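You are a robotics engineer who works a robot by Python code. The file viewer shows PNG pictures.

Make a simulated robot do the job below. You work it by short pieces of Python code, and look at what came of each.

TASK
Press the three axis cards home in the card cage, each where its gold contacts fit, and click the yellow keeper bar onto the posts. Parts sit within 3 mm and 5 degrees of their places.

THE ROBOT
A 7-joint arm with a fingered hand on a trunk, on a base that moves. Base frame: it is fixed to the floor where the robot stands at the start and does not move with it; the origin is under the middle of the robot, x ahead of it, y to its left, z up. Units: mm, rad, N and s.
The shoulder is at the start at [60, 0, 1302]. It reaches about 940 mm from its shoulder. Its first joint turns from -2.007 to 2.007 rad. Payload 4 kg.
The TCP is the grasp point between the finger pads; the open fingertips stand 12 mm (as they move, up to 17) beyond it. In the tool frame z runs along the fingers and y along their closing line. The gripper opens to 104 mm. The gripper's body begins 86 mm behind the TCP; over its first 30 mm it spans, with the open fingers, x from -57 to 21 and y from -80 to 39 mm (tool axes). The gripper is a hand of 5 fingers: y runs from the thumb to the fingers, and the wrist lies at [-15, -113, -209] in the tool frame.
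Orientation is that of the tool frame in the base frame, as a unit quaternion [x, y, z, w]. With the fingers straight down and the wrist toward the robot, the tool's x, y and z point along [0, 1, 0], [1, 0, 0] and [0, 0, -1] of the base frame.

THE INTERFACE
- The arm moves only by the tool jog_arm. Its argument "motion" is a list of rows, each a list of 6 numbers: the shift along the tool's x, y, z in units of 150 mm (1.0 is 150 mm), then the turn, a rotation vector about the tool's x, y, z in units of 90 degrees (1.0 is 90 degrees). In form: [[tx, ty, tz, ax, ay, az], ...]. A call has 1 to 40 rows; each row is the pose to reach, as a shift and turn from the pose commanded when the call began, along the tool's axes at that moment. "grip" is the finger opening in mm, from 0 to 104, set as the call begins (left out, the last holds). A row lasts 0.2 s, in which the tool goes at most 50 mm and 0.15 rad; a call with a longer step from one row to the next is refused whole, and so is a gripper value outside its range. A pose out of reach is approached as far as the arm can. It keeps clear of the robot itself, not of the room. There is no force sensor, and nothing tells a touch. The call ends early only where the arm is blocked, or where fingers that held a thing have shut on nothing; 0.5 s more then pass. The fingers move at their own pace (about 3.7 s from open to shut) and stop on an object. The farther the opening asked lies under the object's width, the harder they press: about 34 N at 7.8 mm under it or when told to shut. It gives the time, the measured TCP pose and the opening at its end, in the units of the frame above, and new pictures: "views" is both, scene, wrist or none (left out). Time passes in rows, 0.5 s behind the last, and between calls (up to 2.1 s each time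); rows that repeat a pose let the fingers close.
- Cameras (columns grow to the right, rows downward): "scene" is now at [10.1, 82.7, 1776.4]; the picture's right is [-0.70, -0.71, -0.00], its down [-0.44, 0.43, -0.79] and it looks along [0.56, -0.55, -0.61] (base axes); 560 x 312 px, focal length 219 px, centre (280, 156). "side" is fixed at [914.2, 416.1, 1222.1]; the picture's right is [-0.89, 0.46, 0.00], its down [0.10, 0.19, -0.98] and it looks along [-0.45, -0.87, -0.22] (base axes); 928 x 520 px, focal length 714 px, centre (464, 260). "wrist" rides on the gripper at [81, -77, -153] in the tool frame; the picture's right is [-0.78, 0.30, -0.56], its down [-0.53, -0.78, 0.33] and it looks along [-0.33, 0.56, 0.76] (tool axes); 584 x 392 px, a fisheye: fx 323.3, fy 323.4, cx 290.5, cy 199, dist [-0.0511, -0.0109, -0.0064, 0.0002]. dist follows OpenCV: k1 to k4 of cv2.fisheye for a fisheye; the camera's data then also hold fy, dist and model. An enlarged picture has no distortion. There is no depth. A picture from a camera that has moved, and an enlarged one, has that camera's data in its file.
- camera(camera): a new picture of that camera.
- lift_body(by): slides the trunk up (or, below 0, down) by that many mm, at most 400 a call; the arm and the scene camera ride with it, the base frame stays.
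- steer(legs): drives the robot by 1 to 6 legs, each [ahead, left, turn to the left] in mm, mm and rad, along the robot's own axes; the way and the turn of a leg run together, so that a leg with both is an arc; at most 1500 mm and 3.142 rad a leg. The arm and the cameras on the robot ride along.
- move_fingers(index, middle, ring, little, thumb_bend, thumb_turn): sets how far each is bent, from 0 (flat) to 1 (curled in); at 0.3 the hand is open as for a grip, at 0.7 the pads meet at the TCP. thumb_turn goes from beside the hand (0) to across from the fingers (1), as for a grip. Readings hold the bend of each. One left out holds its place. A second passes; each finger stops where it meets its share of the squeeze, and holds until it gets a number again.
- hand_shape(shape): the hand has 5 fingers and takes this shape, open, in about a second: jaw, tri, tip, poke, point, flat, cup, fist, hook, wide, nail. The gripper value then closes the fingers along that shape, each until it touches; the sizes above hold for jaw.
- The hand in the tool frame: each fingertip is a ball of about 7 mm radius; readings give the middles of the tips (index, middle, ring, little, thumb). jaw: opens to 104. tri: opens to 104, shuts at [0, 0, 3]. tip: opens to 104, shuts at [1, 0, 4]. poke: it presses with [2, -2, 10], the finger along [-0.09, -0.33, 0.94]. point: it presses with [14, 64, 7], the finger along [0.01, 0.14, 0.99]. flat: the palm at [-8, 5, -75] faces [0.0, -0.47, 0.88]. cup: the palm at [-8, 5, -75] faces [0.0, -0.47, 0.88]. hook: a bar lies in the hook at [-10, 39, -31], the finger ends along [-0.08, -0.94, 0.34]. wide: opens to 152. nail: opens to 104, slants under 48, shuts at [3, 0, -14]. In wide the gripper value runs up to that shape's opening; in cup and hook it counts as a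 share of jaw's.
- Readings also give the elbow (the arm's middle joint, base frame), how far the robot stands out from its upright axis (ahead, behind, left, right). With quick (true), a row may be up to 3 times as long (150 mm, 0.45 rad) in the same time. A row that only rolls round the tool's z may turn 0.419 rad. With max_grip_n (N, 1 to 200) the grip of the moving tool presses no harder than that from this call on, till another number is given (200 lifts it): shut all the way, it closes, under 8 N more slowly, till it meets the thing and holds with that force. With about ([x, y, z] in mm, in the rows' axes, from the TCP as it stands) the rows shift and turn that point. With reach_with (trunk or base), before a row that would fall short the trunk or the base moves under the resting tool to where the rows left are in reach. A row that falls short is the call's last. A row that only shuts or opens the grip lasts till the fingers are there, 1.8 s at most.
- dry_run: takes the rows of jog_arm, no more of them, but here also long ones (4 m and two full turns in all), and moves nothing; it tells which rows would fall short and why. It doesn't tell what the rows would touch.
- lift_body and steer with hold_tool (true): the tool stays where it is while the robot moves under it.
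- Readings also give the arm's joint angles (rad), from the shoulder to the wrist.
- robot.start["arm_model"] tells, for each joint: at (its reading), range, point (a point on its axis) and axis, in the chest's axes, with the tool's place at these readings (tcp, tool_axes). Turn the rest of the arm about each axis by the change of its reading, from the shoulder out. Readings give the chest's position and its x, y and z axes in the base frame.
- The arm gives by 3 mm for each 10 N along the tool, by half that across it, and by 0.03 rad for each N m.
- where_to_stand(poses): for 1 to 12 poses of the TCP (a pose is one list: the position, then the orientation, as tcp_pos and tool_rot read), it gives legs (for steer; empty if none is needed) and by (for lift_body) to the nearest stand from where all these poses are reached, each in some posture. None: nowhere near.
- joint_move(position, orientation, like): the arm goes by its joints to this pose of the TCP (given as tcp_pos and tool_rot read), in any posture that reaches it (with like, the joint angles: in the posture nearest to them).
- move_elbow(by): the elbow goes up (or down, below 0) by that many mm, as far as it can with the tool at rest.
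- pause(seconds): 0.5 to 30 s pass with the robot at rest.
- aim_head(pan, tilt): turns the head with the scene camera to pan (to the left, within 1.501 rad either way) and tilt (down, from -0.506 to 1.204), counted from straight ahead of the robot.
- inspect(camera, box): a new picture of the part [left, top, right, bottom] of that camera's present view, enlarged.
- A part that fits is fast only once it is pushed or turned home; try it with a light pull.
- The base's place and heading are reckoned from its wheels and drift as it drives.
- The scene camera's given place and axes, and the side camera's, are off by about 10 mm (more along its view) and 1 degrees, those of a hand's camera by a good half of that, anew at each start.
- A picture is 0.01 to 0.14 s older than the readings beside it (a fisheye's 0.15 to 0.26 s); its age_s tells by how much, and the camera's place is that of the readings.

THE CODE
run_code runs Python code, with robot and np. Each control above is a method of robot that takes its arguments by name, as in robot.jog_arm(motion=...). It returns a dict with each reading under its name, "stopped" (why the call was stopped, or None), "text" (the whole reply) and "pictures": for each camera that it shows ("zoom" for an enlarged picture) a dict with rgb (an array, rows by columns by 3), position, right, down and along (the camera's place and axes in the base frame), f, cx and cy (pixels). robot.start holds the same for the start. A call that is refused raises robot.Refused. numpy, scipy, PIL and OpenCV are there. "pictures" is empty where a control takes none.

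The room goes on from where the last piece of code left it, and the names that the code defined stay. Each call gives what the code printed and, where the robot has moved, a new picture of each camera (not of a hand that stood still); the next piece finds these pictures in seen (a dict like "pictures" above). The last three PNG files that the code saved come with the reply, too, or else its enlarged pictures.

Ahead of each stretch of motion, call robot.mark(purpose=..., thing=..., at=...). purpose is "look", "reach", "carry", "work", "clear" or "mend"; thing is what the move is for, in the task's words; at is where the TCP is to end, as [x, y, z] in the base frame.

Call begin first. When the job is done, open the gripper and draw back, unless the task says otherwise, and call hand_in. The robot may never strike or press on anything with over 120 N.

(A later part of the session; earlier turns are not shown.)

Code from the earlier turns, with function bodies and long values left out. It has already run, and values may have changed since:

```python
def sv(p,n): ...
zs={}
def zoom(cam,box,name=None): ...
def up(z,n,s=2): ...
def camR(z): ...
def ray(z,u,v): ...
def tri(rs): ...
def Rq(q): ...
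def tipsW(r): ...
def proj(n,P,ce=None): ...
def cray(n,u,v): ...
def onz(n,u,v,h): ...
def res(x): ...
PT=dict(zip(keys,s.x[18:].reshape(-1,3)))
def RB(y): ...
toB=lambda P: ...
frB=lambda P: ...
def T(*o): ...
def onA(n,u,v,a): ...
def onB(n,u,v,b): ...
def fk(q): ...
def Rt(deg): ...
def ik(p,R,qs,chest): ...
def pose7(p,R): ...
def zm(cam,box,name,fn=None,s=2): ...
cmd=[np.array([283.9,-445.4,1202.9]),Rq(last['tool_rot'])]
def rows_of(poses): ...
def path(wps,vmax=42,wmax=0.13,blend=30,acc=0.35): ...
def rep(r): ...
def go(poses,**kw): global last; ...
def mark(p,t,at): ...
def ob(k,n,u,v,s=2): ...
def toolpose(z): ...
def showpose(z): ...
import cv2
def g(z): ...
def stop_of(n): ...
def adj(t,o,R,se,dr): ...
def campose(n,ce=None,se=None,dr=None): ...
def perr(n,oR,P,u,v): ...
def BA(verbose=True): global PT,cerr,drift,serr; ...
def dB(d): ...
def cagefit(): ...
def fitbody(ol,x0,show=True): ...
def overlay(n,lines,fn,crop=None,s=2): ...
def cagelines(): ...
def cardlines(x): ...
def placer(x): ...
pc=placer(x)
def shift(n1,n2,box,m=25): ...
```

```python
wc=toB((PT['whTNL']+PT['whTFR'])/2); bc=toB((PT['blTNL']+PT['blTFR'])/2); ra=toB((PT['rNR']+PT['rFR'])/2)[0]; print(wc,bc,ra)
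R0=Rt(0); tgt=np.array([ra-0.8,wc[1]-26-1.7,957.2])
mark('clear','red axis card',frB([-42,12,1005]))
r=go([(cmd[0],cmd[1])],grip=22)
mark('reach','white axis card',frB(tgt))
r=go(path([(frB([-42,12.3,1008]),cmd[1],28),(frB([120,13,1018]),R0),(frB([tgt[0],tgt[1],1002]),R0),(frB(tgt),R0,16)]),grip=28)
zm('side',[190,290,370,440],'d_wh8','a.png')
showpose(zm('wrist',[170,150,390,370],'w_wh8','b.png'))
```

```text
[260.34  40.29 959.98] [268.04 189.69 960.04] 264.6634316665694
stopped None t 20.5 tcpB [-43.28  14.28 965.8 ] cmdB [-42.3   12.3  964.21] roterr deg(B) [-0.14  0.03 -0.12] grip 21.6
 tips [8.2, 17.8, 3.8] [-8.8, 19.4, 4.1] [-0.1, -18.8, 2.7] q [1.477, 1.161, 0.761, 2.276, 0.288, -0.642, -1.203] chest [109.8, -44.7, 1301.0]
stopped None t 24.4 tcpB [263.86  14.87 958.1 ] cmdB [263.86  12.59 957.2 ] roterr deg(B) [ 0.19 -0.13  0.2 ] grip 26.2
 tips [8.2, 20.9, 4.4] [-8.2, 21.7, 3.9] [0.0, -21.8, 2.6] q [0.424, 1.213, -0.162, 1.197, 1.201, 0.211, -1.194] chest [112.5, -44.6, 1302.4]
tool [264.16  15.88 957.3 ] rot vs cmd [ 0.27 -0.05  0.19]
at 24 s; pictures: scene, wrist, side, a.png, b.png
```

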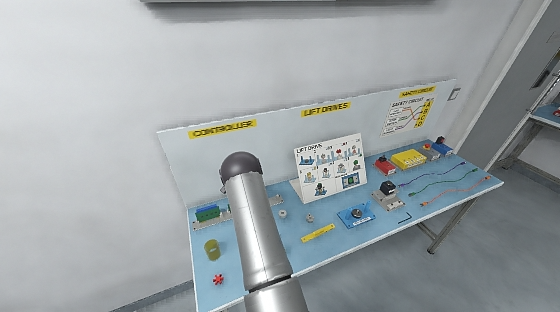

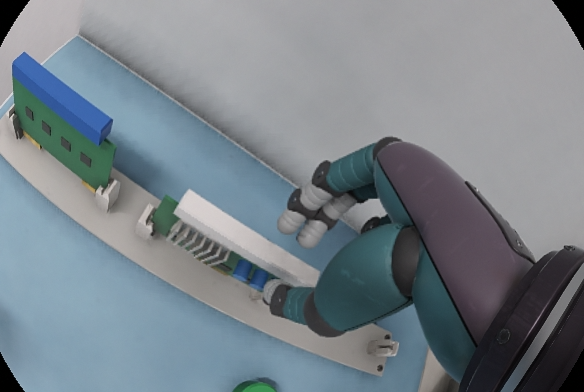

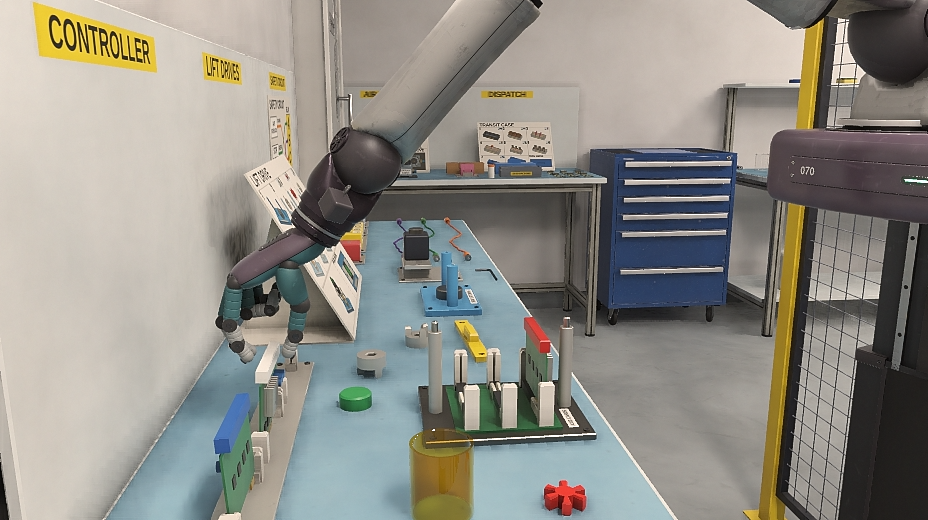

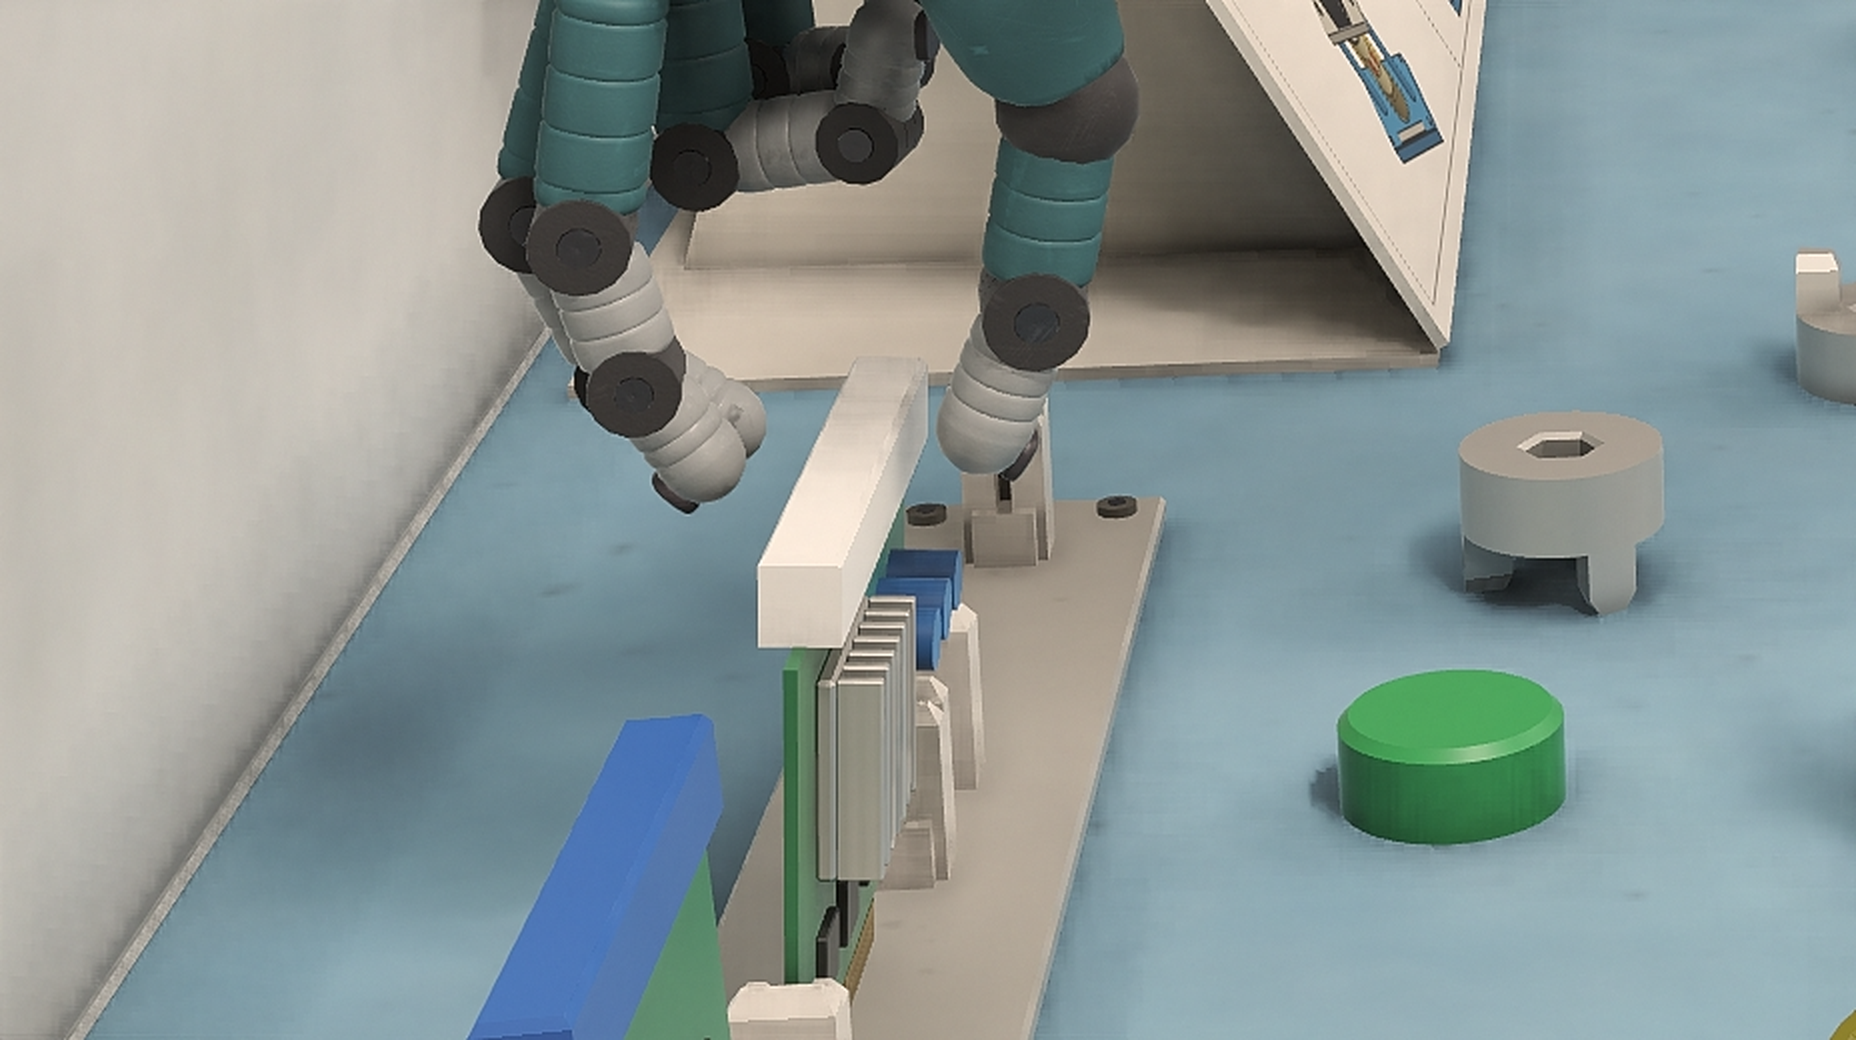

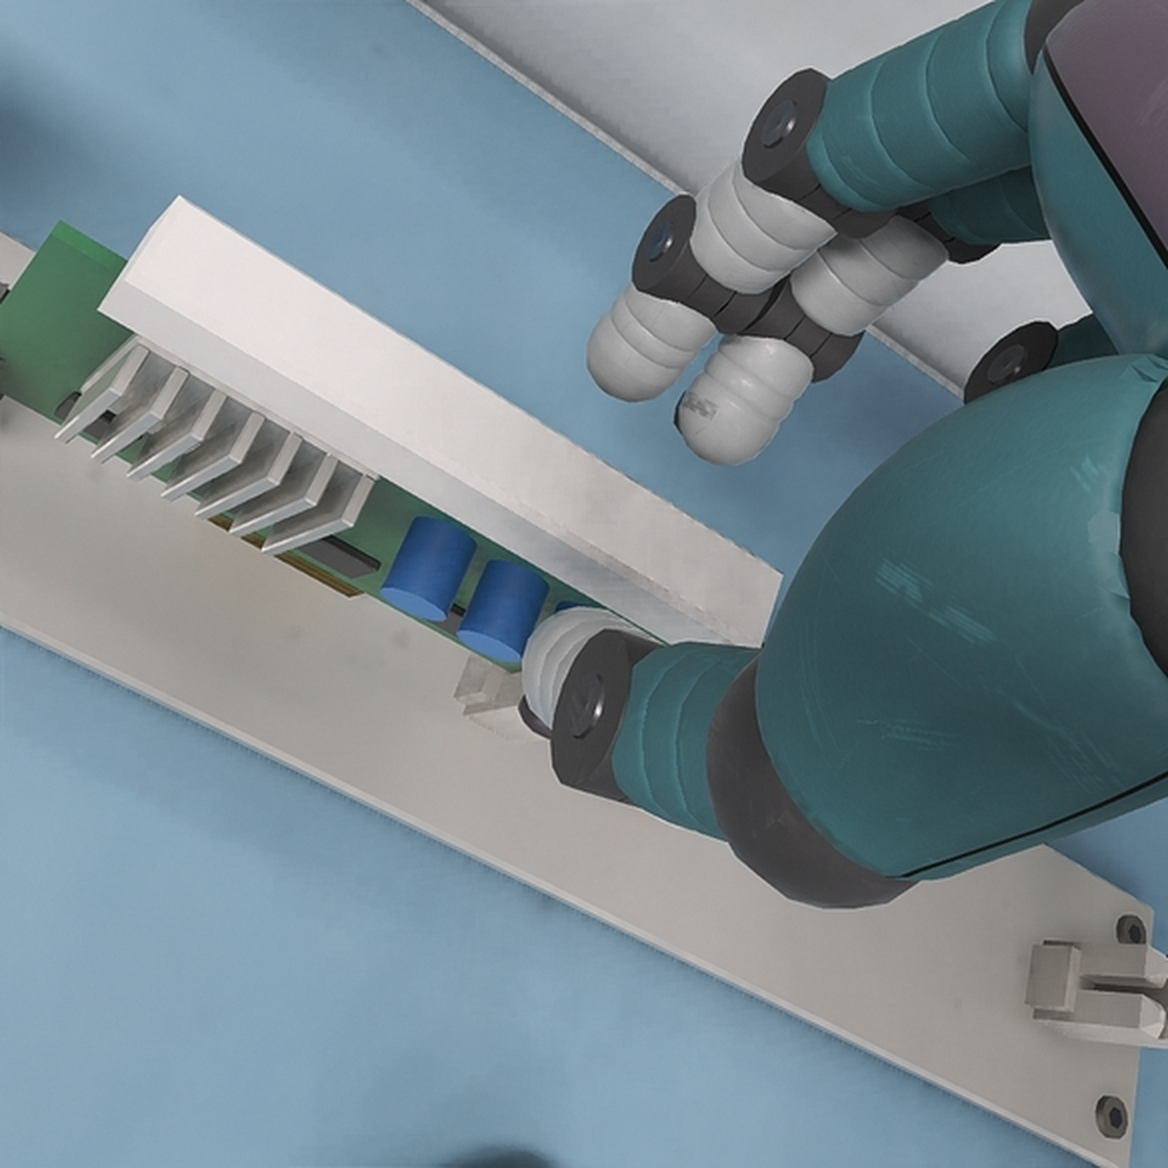

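```python
ob('rNR','w_wh8',1117,1117); ob('rFR','w_wh8',1134,931); ob('rFR','d_wh8',926,511)
zm('wrist',[0,40,130,220],'w_bl8')
r=go([(cmd[0],cmd[1])],grip=0)
if 2<r['grip_width']<12:
    mark('carry','white axis card',frB([42,-27,963]))
    b0=tgt[1]
    r=go(path([(frB([tgt[0],b0,992]),R0,16),(frB([258,b0,1030]),R0,30),(frB([170,-2,1084]),R0),(frB([46,-26,1086]),R0),(frB([42,-27,1060]),R0,28),(frB([42,-27,1016]),R0,25)]))
zm('side',[380,265,560,405],'d_wh9','a.png')
showpose(zm('wrist',[110,150,340,380],'w_wh9','b.png'))
```

```text
stopped None t 26.1 tcpB [264.04  14.4  958.1 ] cmdB [263.86  12.59 957.2 ] roterr deg(B) [ 0.19 -0.13  0.2 ] grip 2.2
 tips [8.2, 9.7, 4.0] [-7.7, 8.6, 3.9] [-0.5, -11.1, 2.4] q [0.426, 1.213, -0.161, 1.197, 1.201, 0.211, -1.196] chest [112.6, -44.6, 1302.4]
stopped None t 29.7 tcpB [  38.58  -27.16 1015.8 ] cmdB [  42.  -27. 1016.] roterr deg(B) [-0.28  0.19 -0.05] grip 2.1
 tips [8.2, 9.7, 4.0] [-7.7, 8.6, 3.9] [-0.5, -11.1, 2.4] q [0.527, 0.771, -0.227, 2.046, 2.309, 0.436, -2.529] chest [111.7, -44.9, 1301.5]
tool [  40.19  -27.42 1017.05] rot vs cmd [-0.21  0.33  0.03]
at 30 s; pictures: scene, wrist, side, a.png, b.png
```

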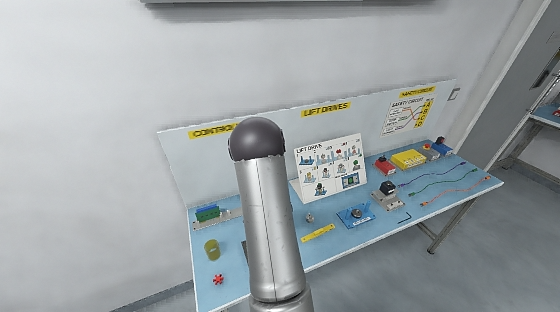

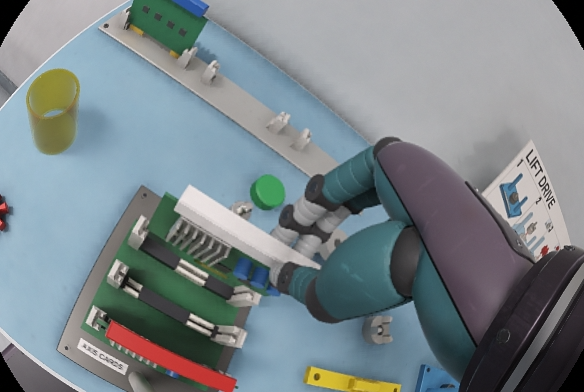

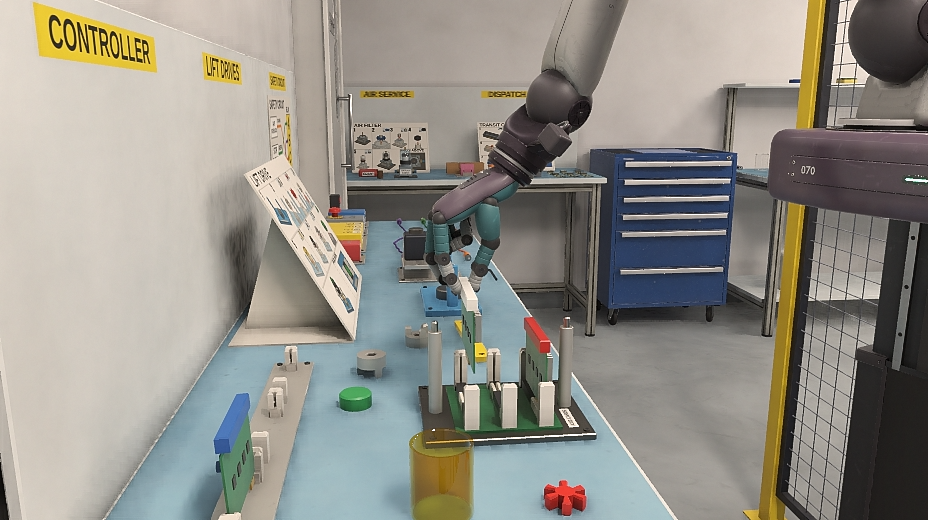

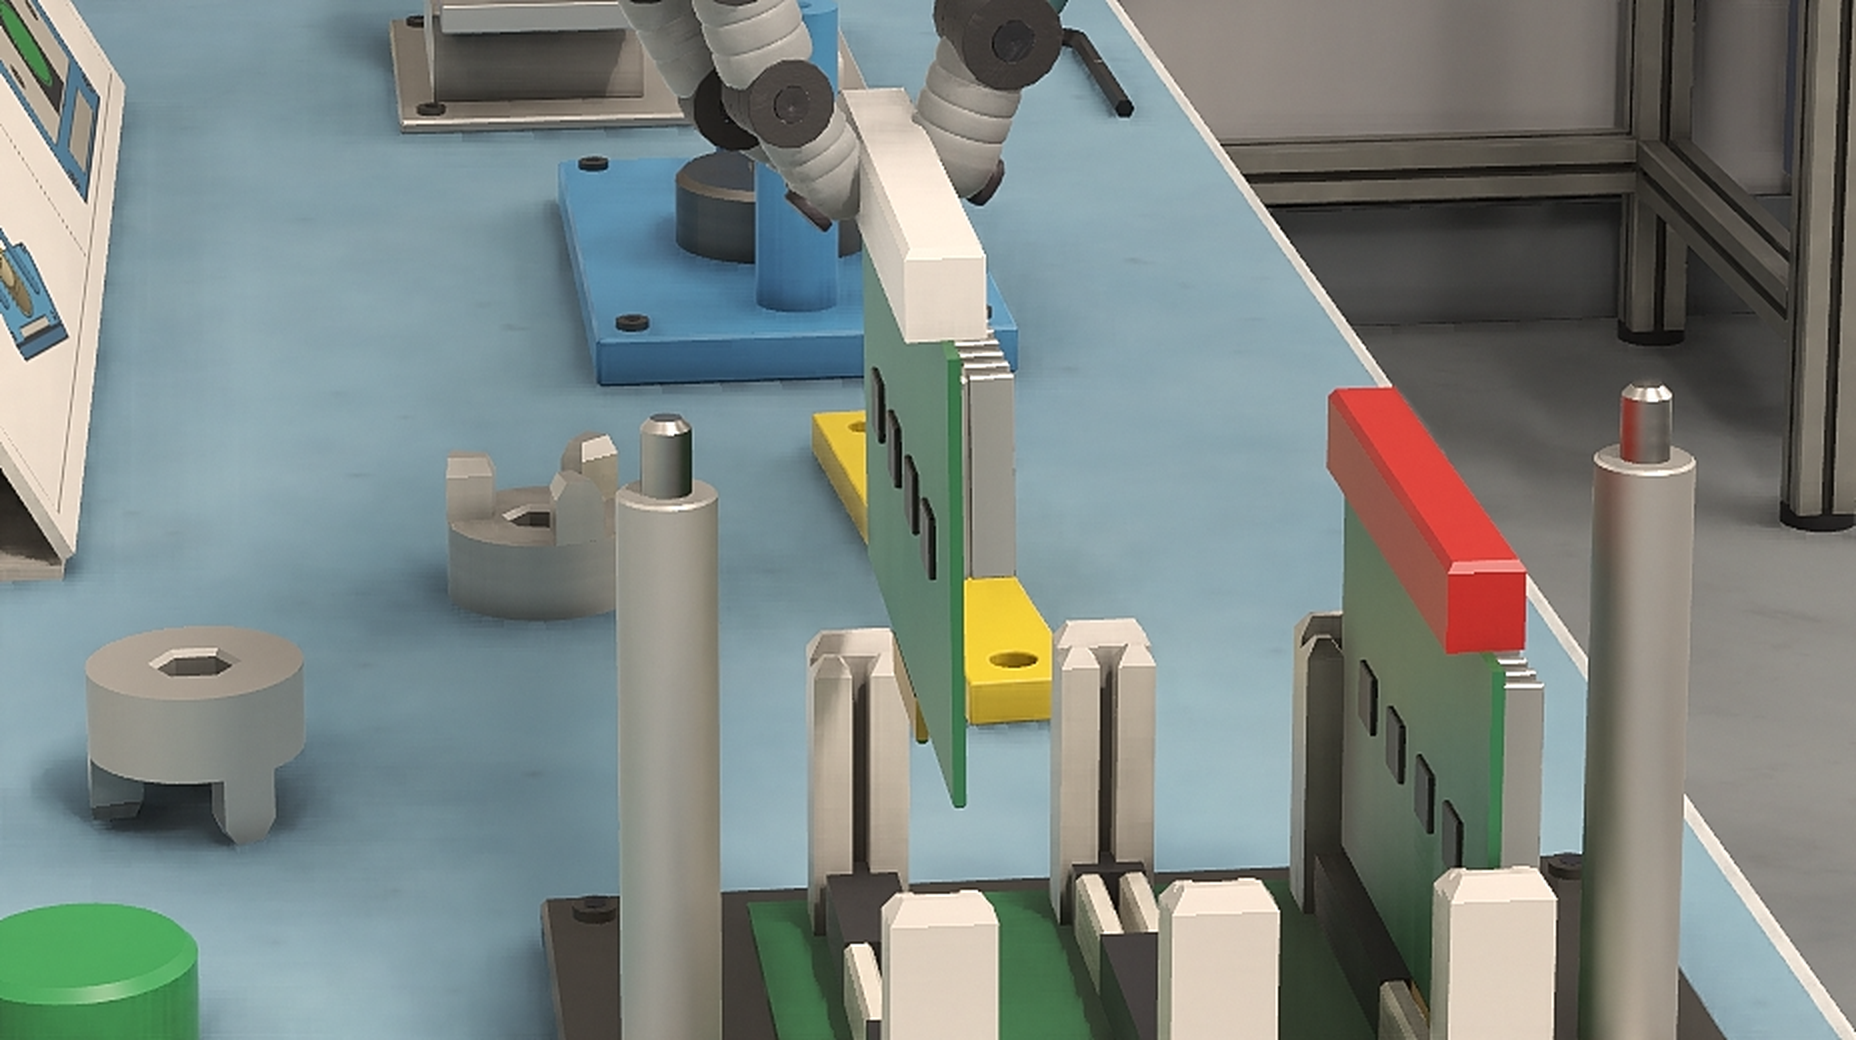

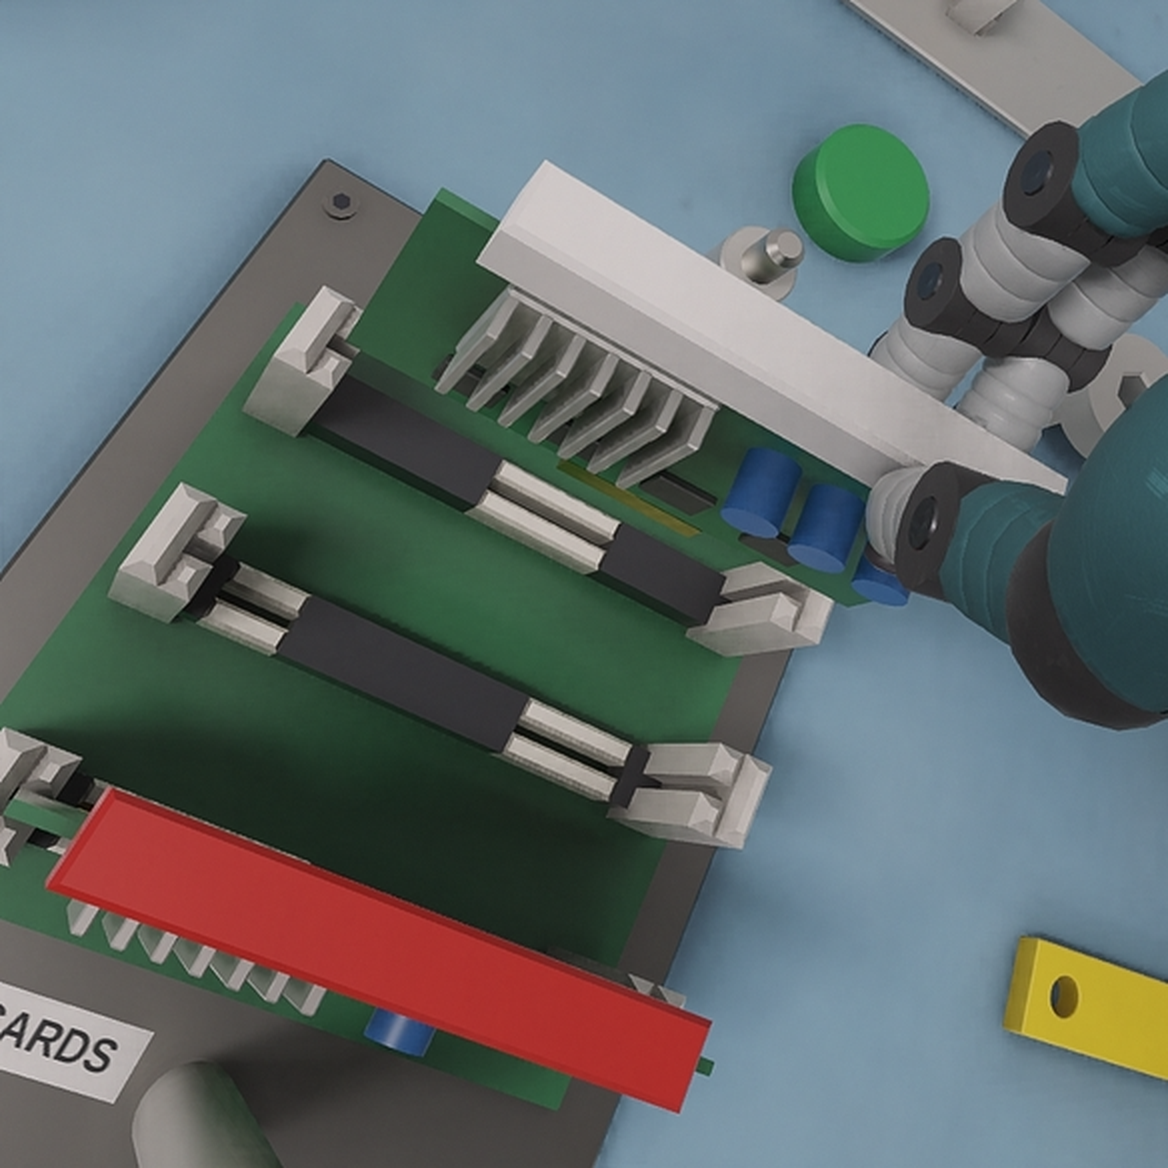

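```python
ob('cFL','w_wh9',341,201); ob('pF','w_wh9',787,244); ob('hL','w_wh9',1064,997)
zm('wrist',[50,280,160,385],'w_wh9b','c.png')
BA(False)
x=fitbody([('w_wh9',443,187,(1,55,70)),('w_wh9',345,341,(-1,55,0)),('w_wh9',849,606,(-1,-55,0)),('d_wh9',948,360,(1,55,70)),('d_wh9',962,360,(-1,55,70)),('d_wh9',952,806,(1,55,0)),('d_wh9',966,806,(-1,55,0)),('d_wh9',868,560,(1,-55,0))],[42,0,936,0,0,0])
overlay('w_wh9',cagelines()+cardlines(x),'a.png',(100,130,900,900),3); overlay('d_wh9',cagelines()+cardlines(x),'b.png',(600,60,1300,1040),3)
```

```text
pose (bench) [ 38.82  -2.22 935.2   -1.14   0.83   0.45] res [0.31 0.3  0.62 0.33 0.44 0.42 0.34 0.7 ]
at 30 s; pictures: c.png, a.png, b.png
```

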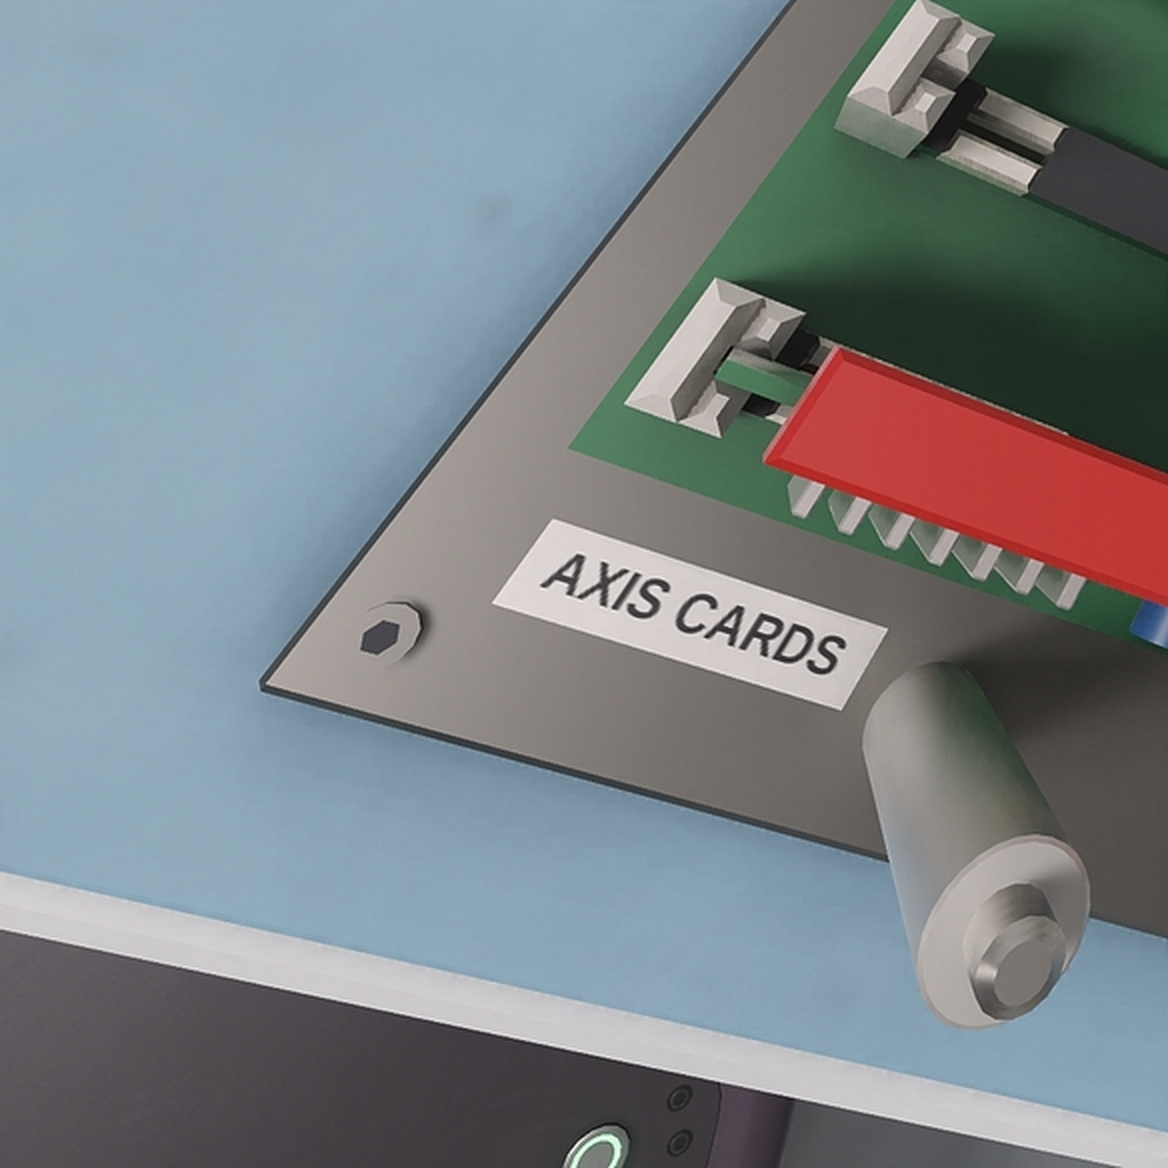

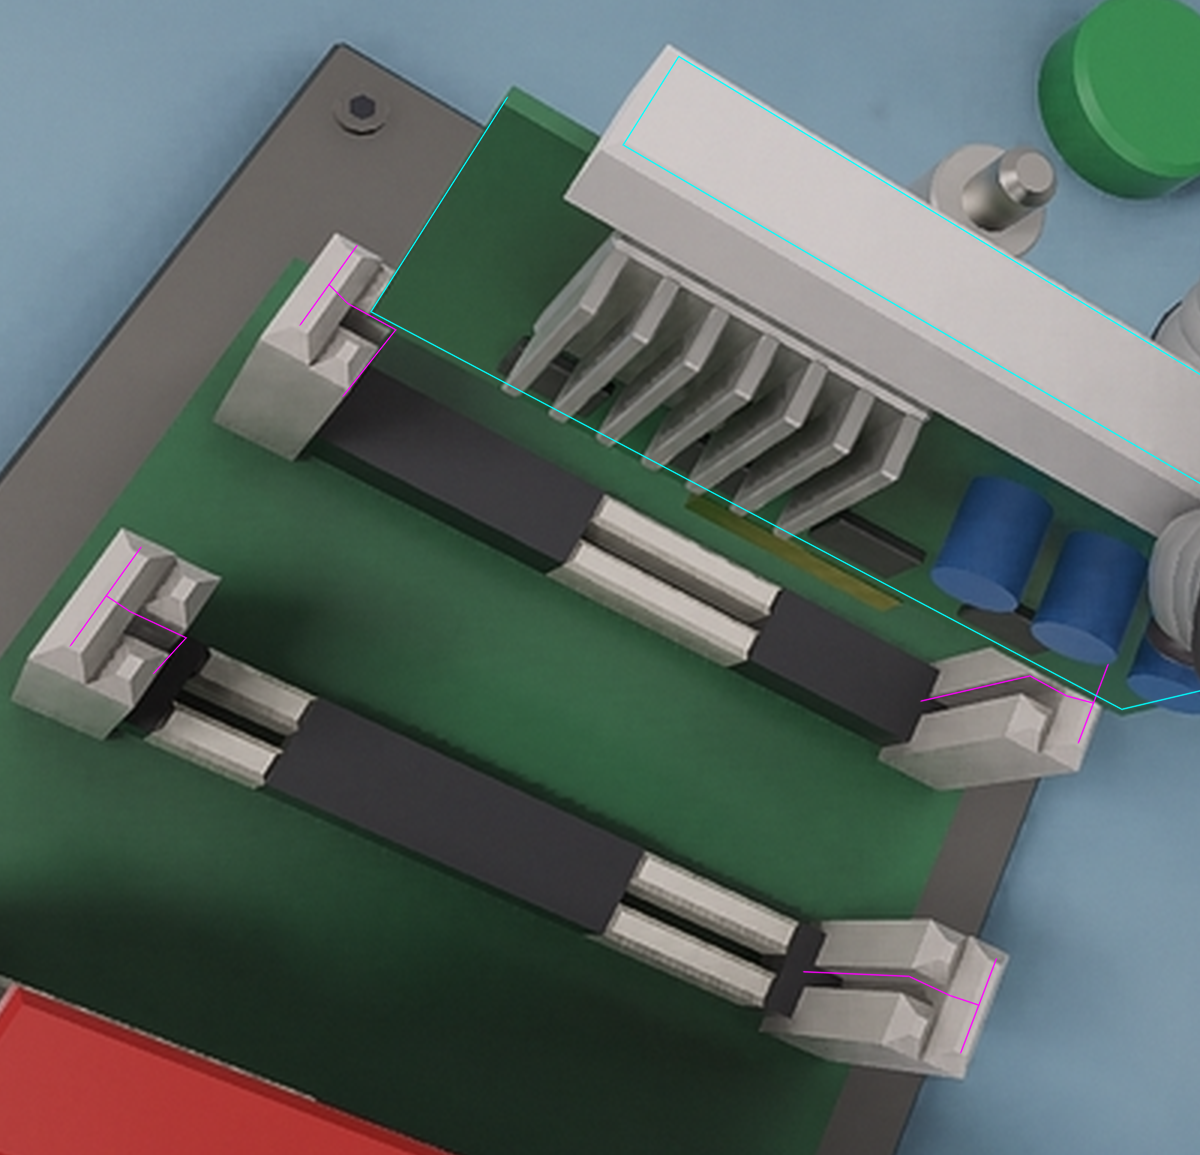

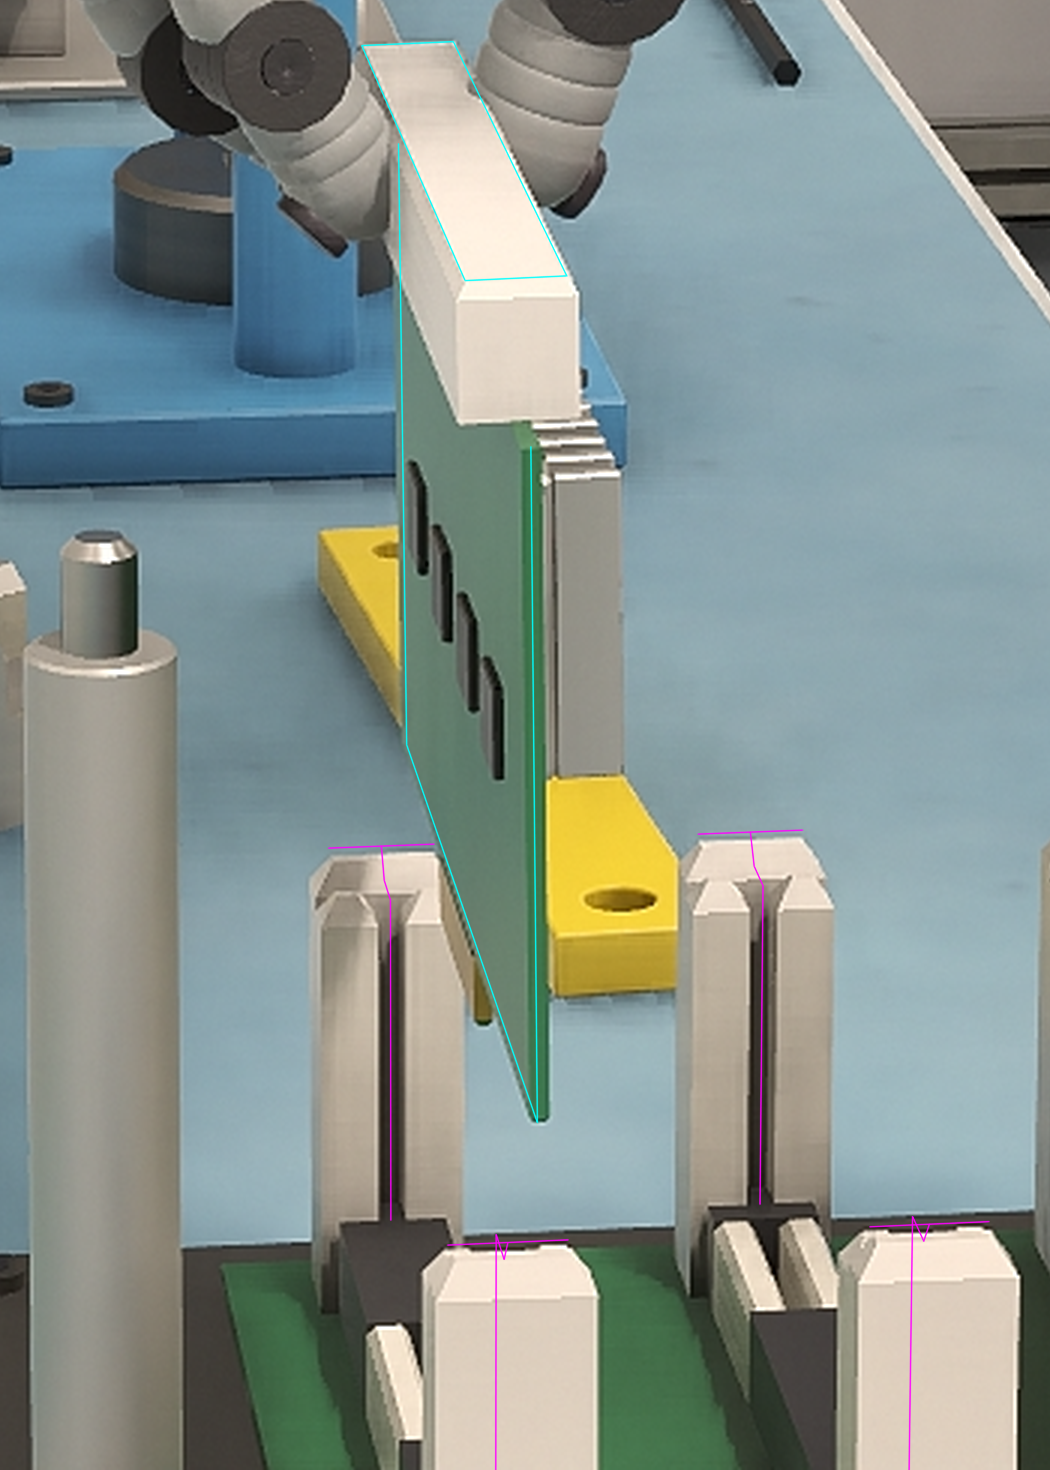

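```python
ob('cNL','w_wh9b',380,637); ob('pN','w_wh9b',1022,970)
pc=placer(x)
r=go(path([pc([42.1,0,928],5),pc([42.1,0,916],6),pc([42.1,0,893],10)]))
zm('side',[380,290,560,430],'d_wh10','a.png')
showpose(zm('wrist',[110,150,340,380],'w_wh10','b.png'))
```

```text
stopped None t 32.0 tcpB [ 43.73 -36.11 983.  ] cmdB [ 43.91 -26.4  973.32] roterr deg(B) [-0.01 -0.36 -0.85] grip 2.7
 tips [9.2, 7.3, 3.4] [-7.7, 8.6, 3.9] [-1.1, -10.8, 3.1] q [0.511, 0.895, -0.267, 2.004, 2.396, 0.543, -2.564] chest [109.5, -46.1, 1303.1]
tool [ 44.95 -35.77 983.46] rot vs cmd [ 0.03 -0.41 -0.86]
at 32 s; pictures: scene, wrist, side, a.png, b.png
```

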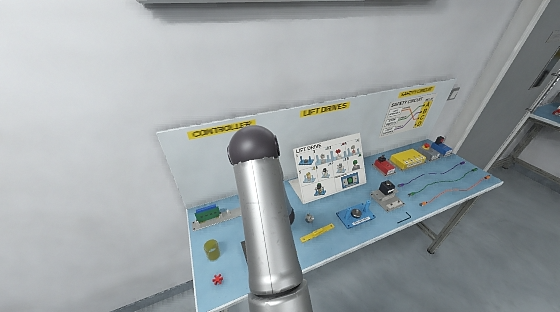

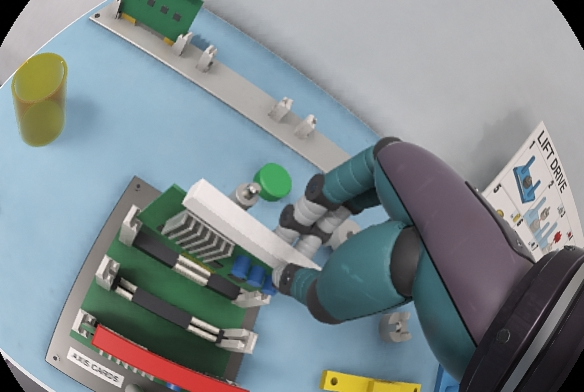

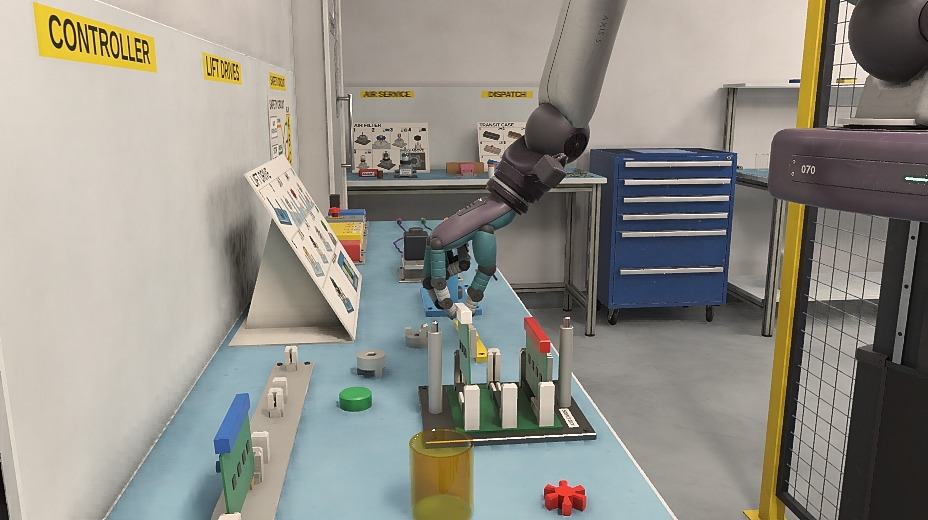

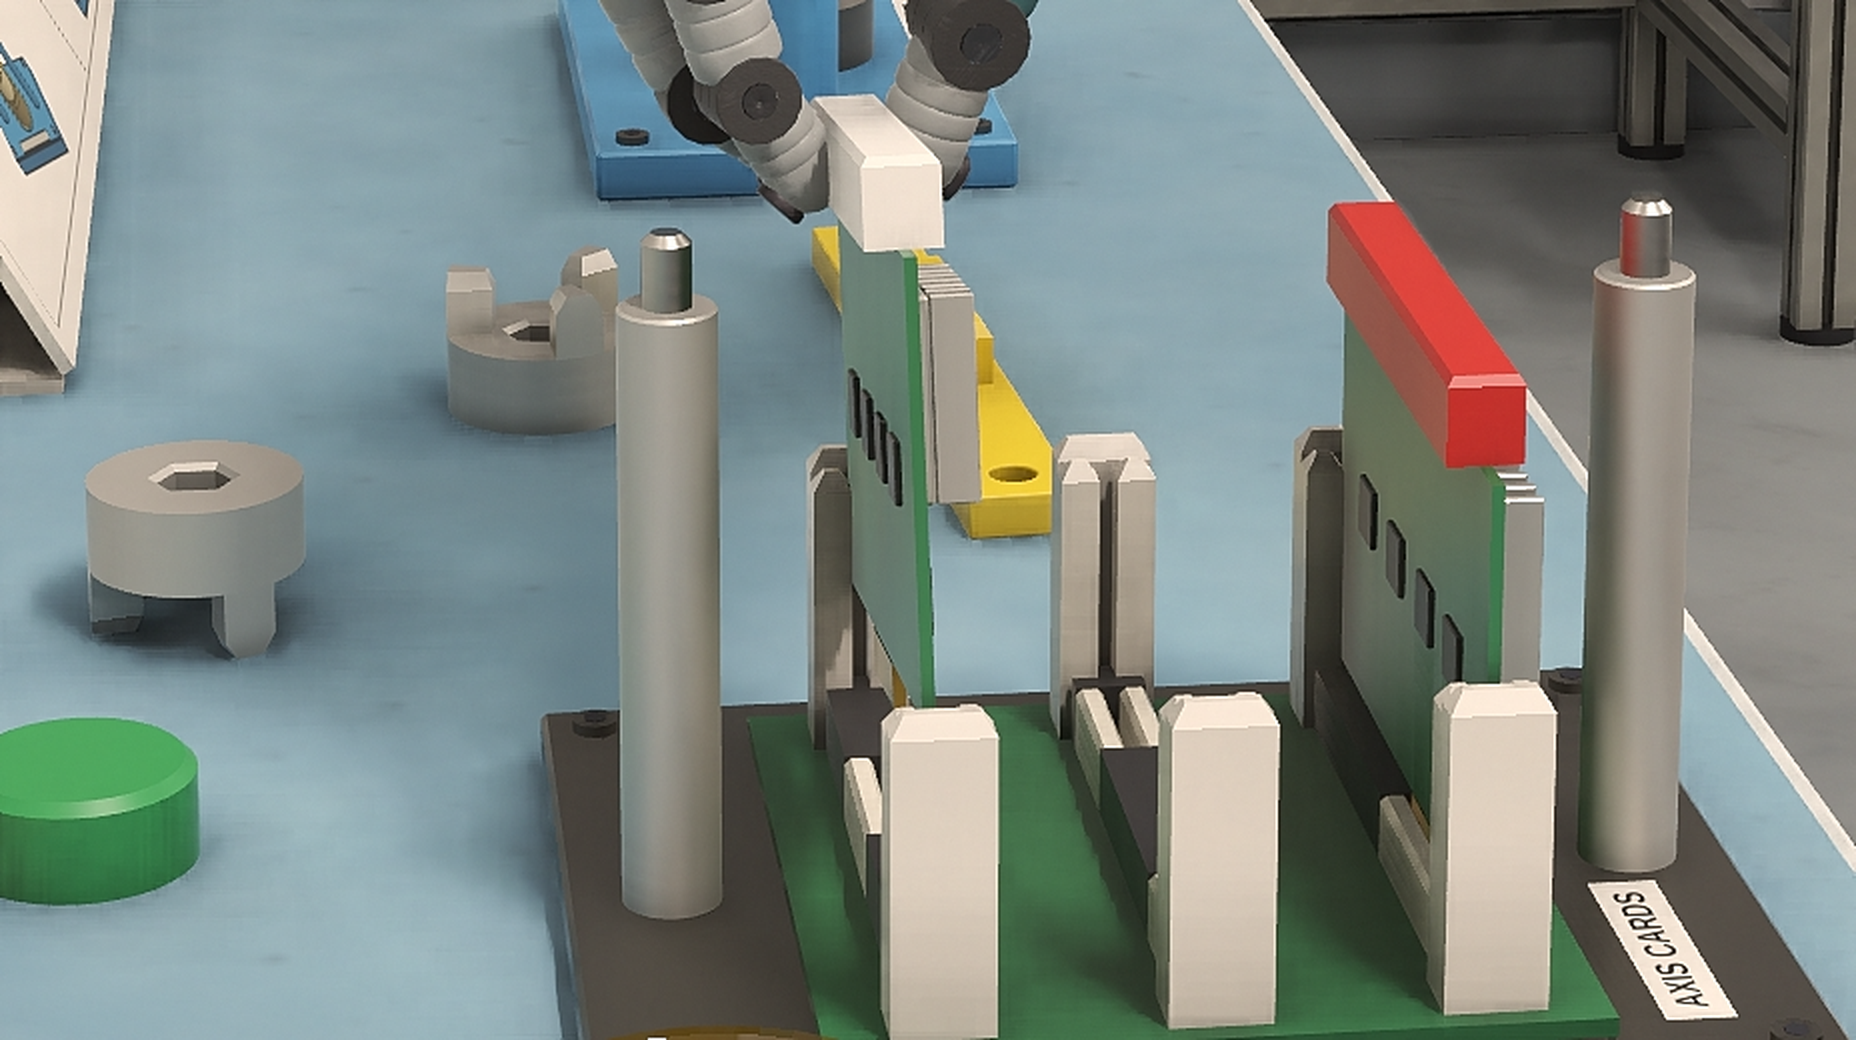

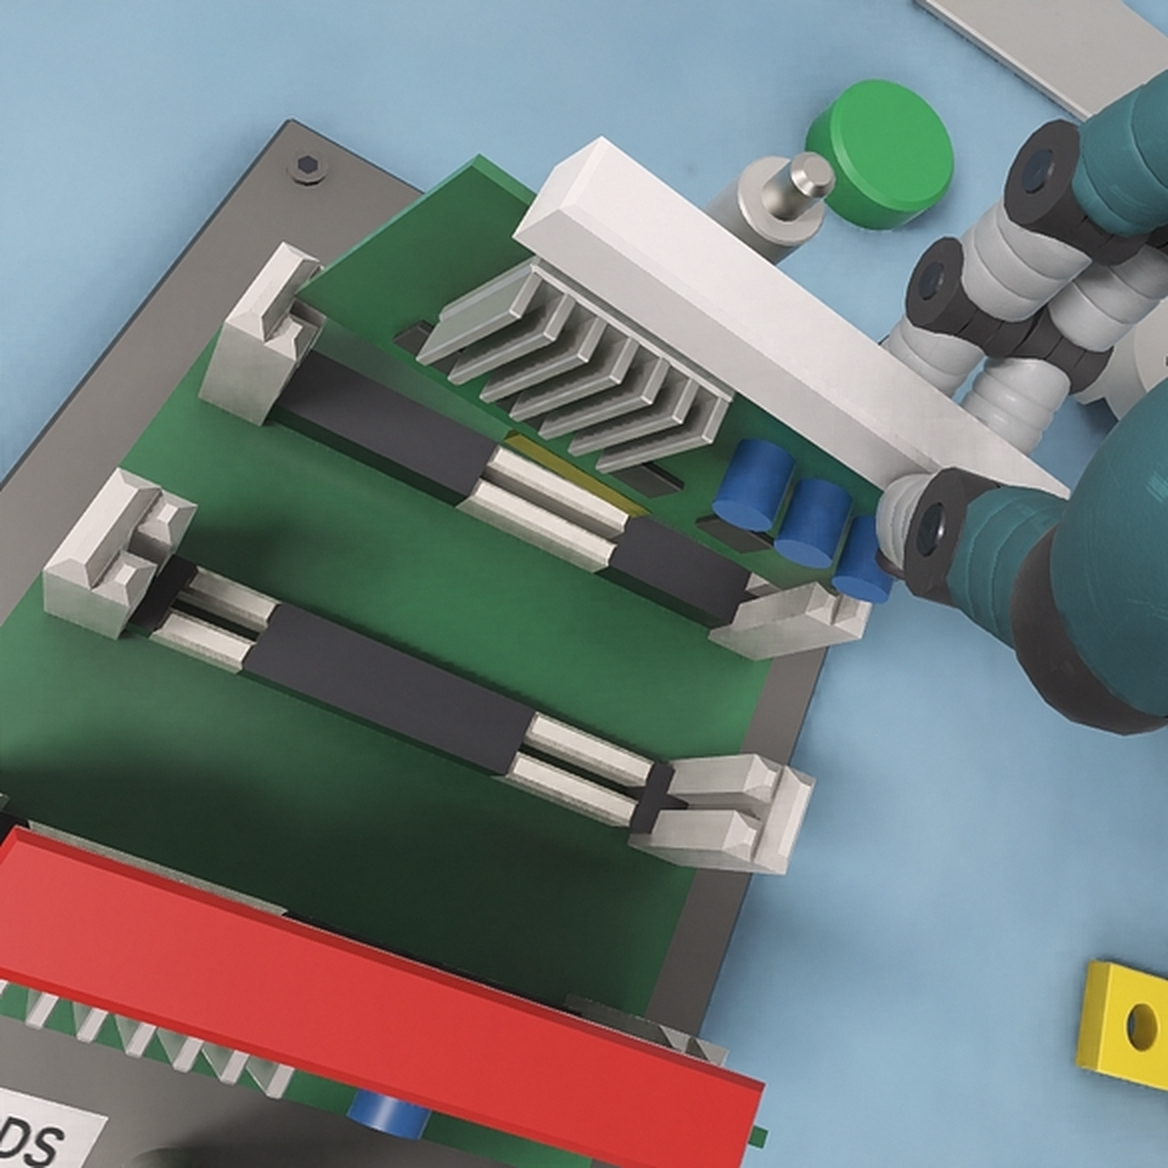

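```python
ob('cFL','w_wh10',307,163); ob('pF','w_wh10',816,174); ob('hL','w_wh10',1142,1026)
zm('wrist',[40,285,150,390],'w_wh10b','c.png')
zm('wrist',[110,195,165,250],'w_wh10c','a.png')
zm('side',[445,355,505,400],'d_wh10c','b.png')
```

```text
at 32 s; pictures: c.png, a.png, b.png
```

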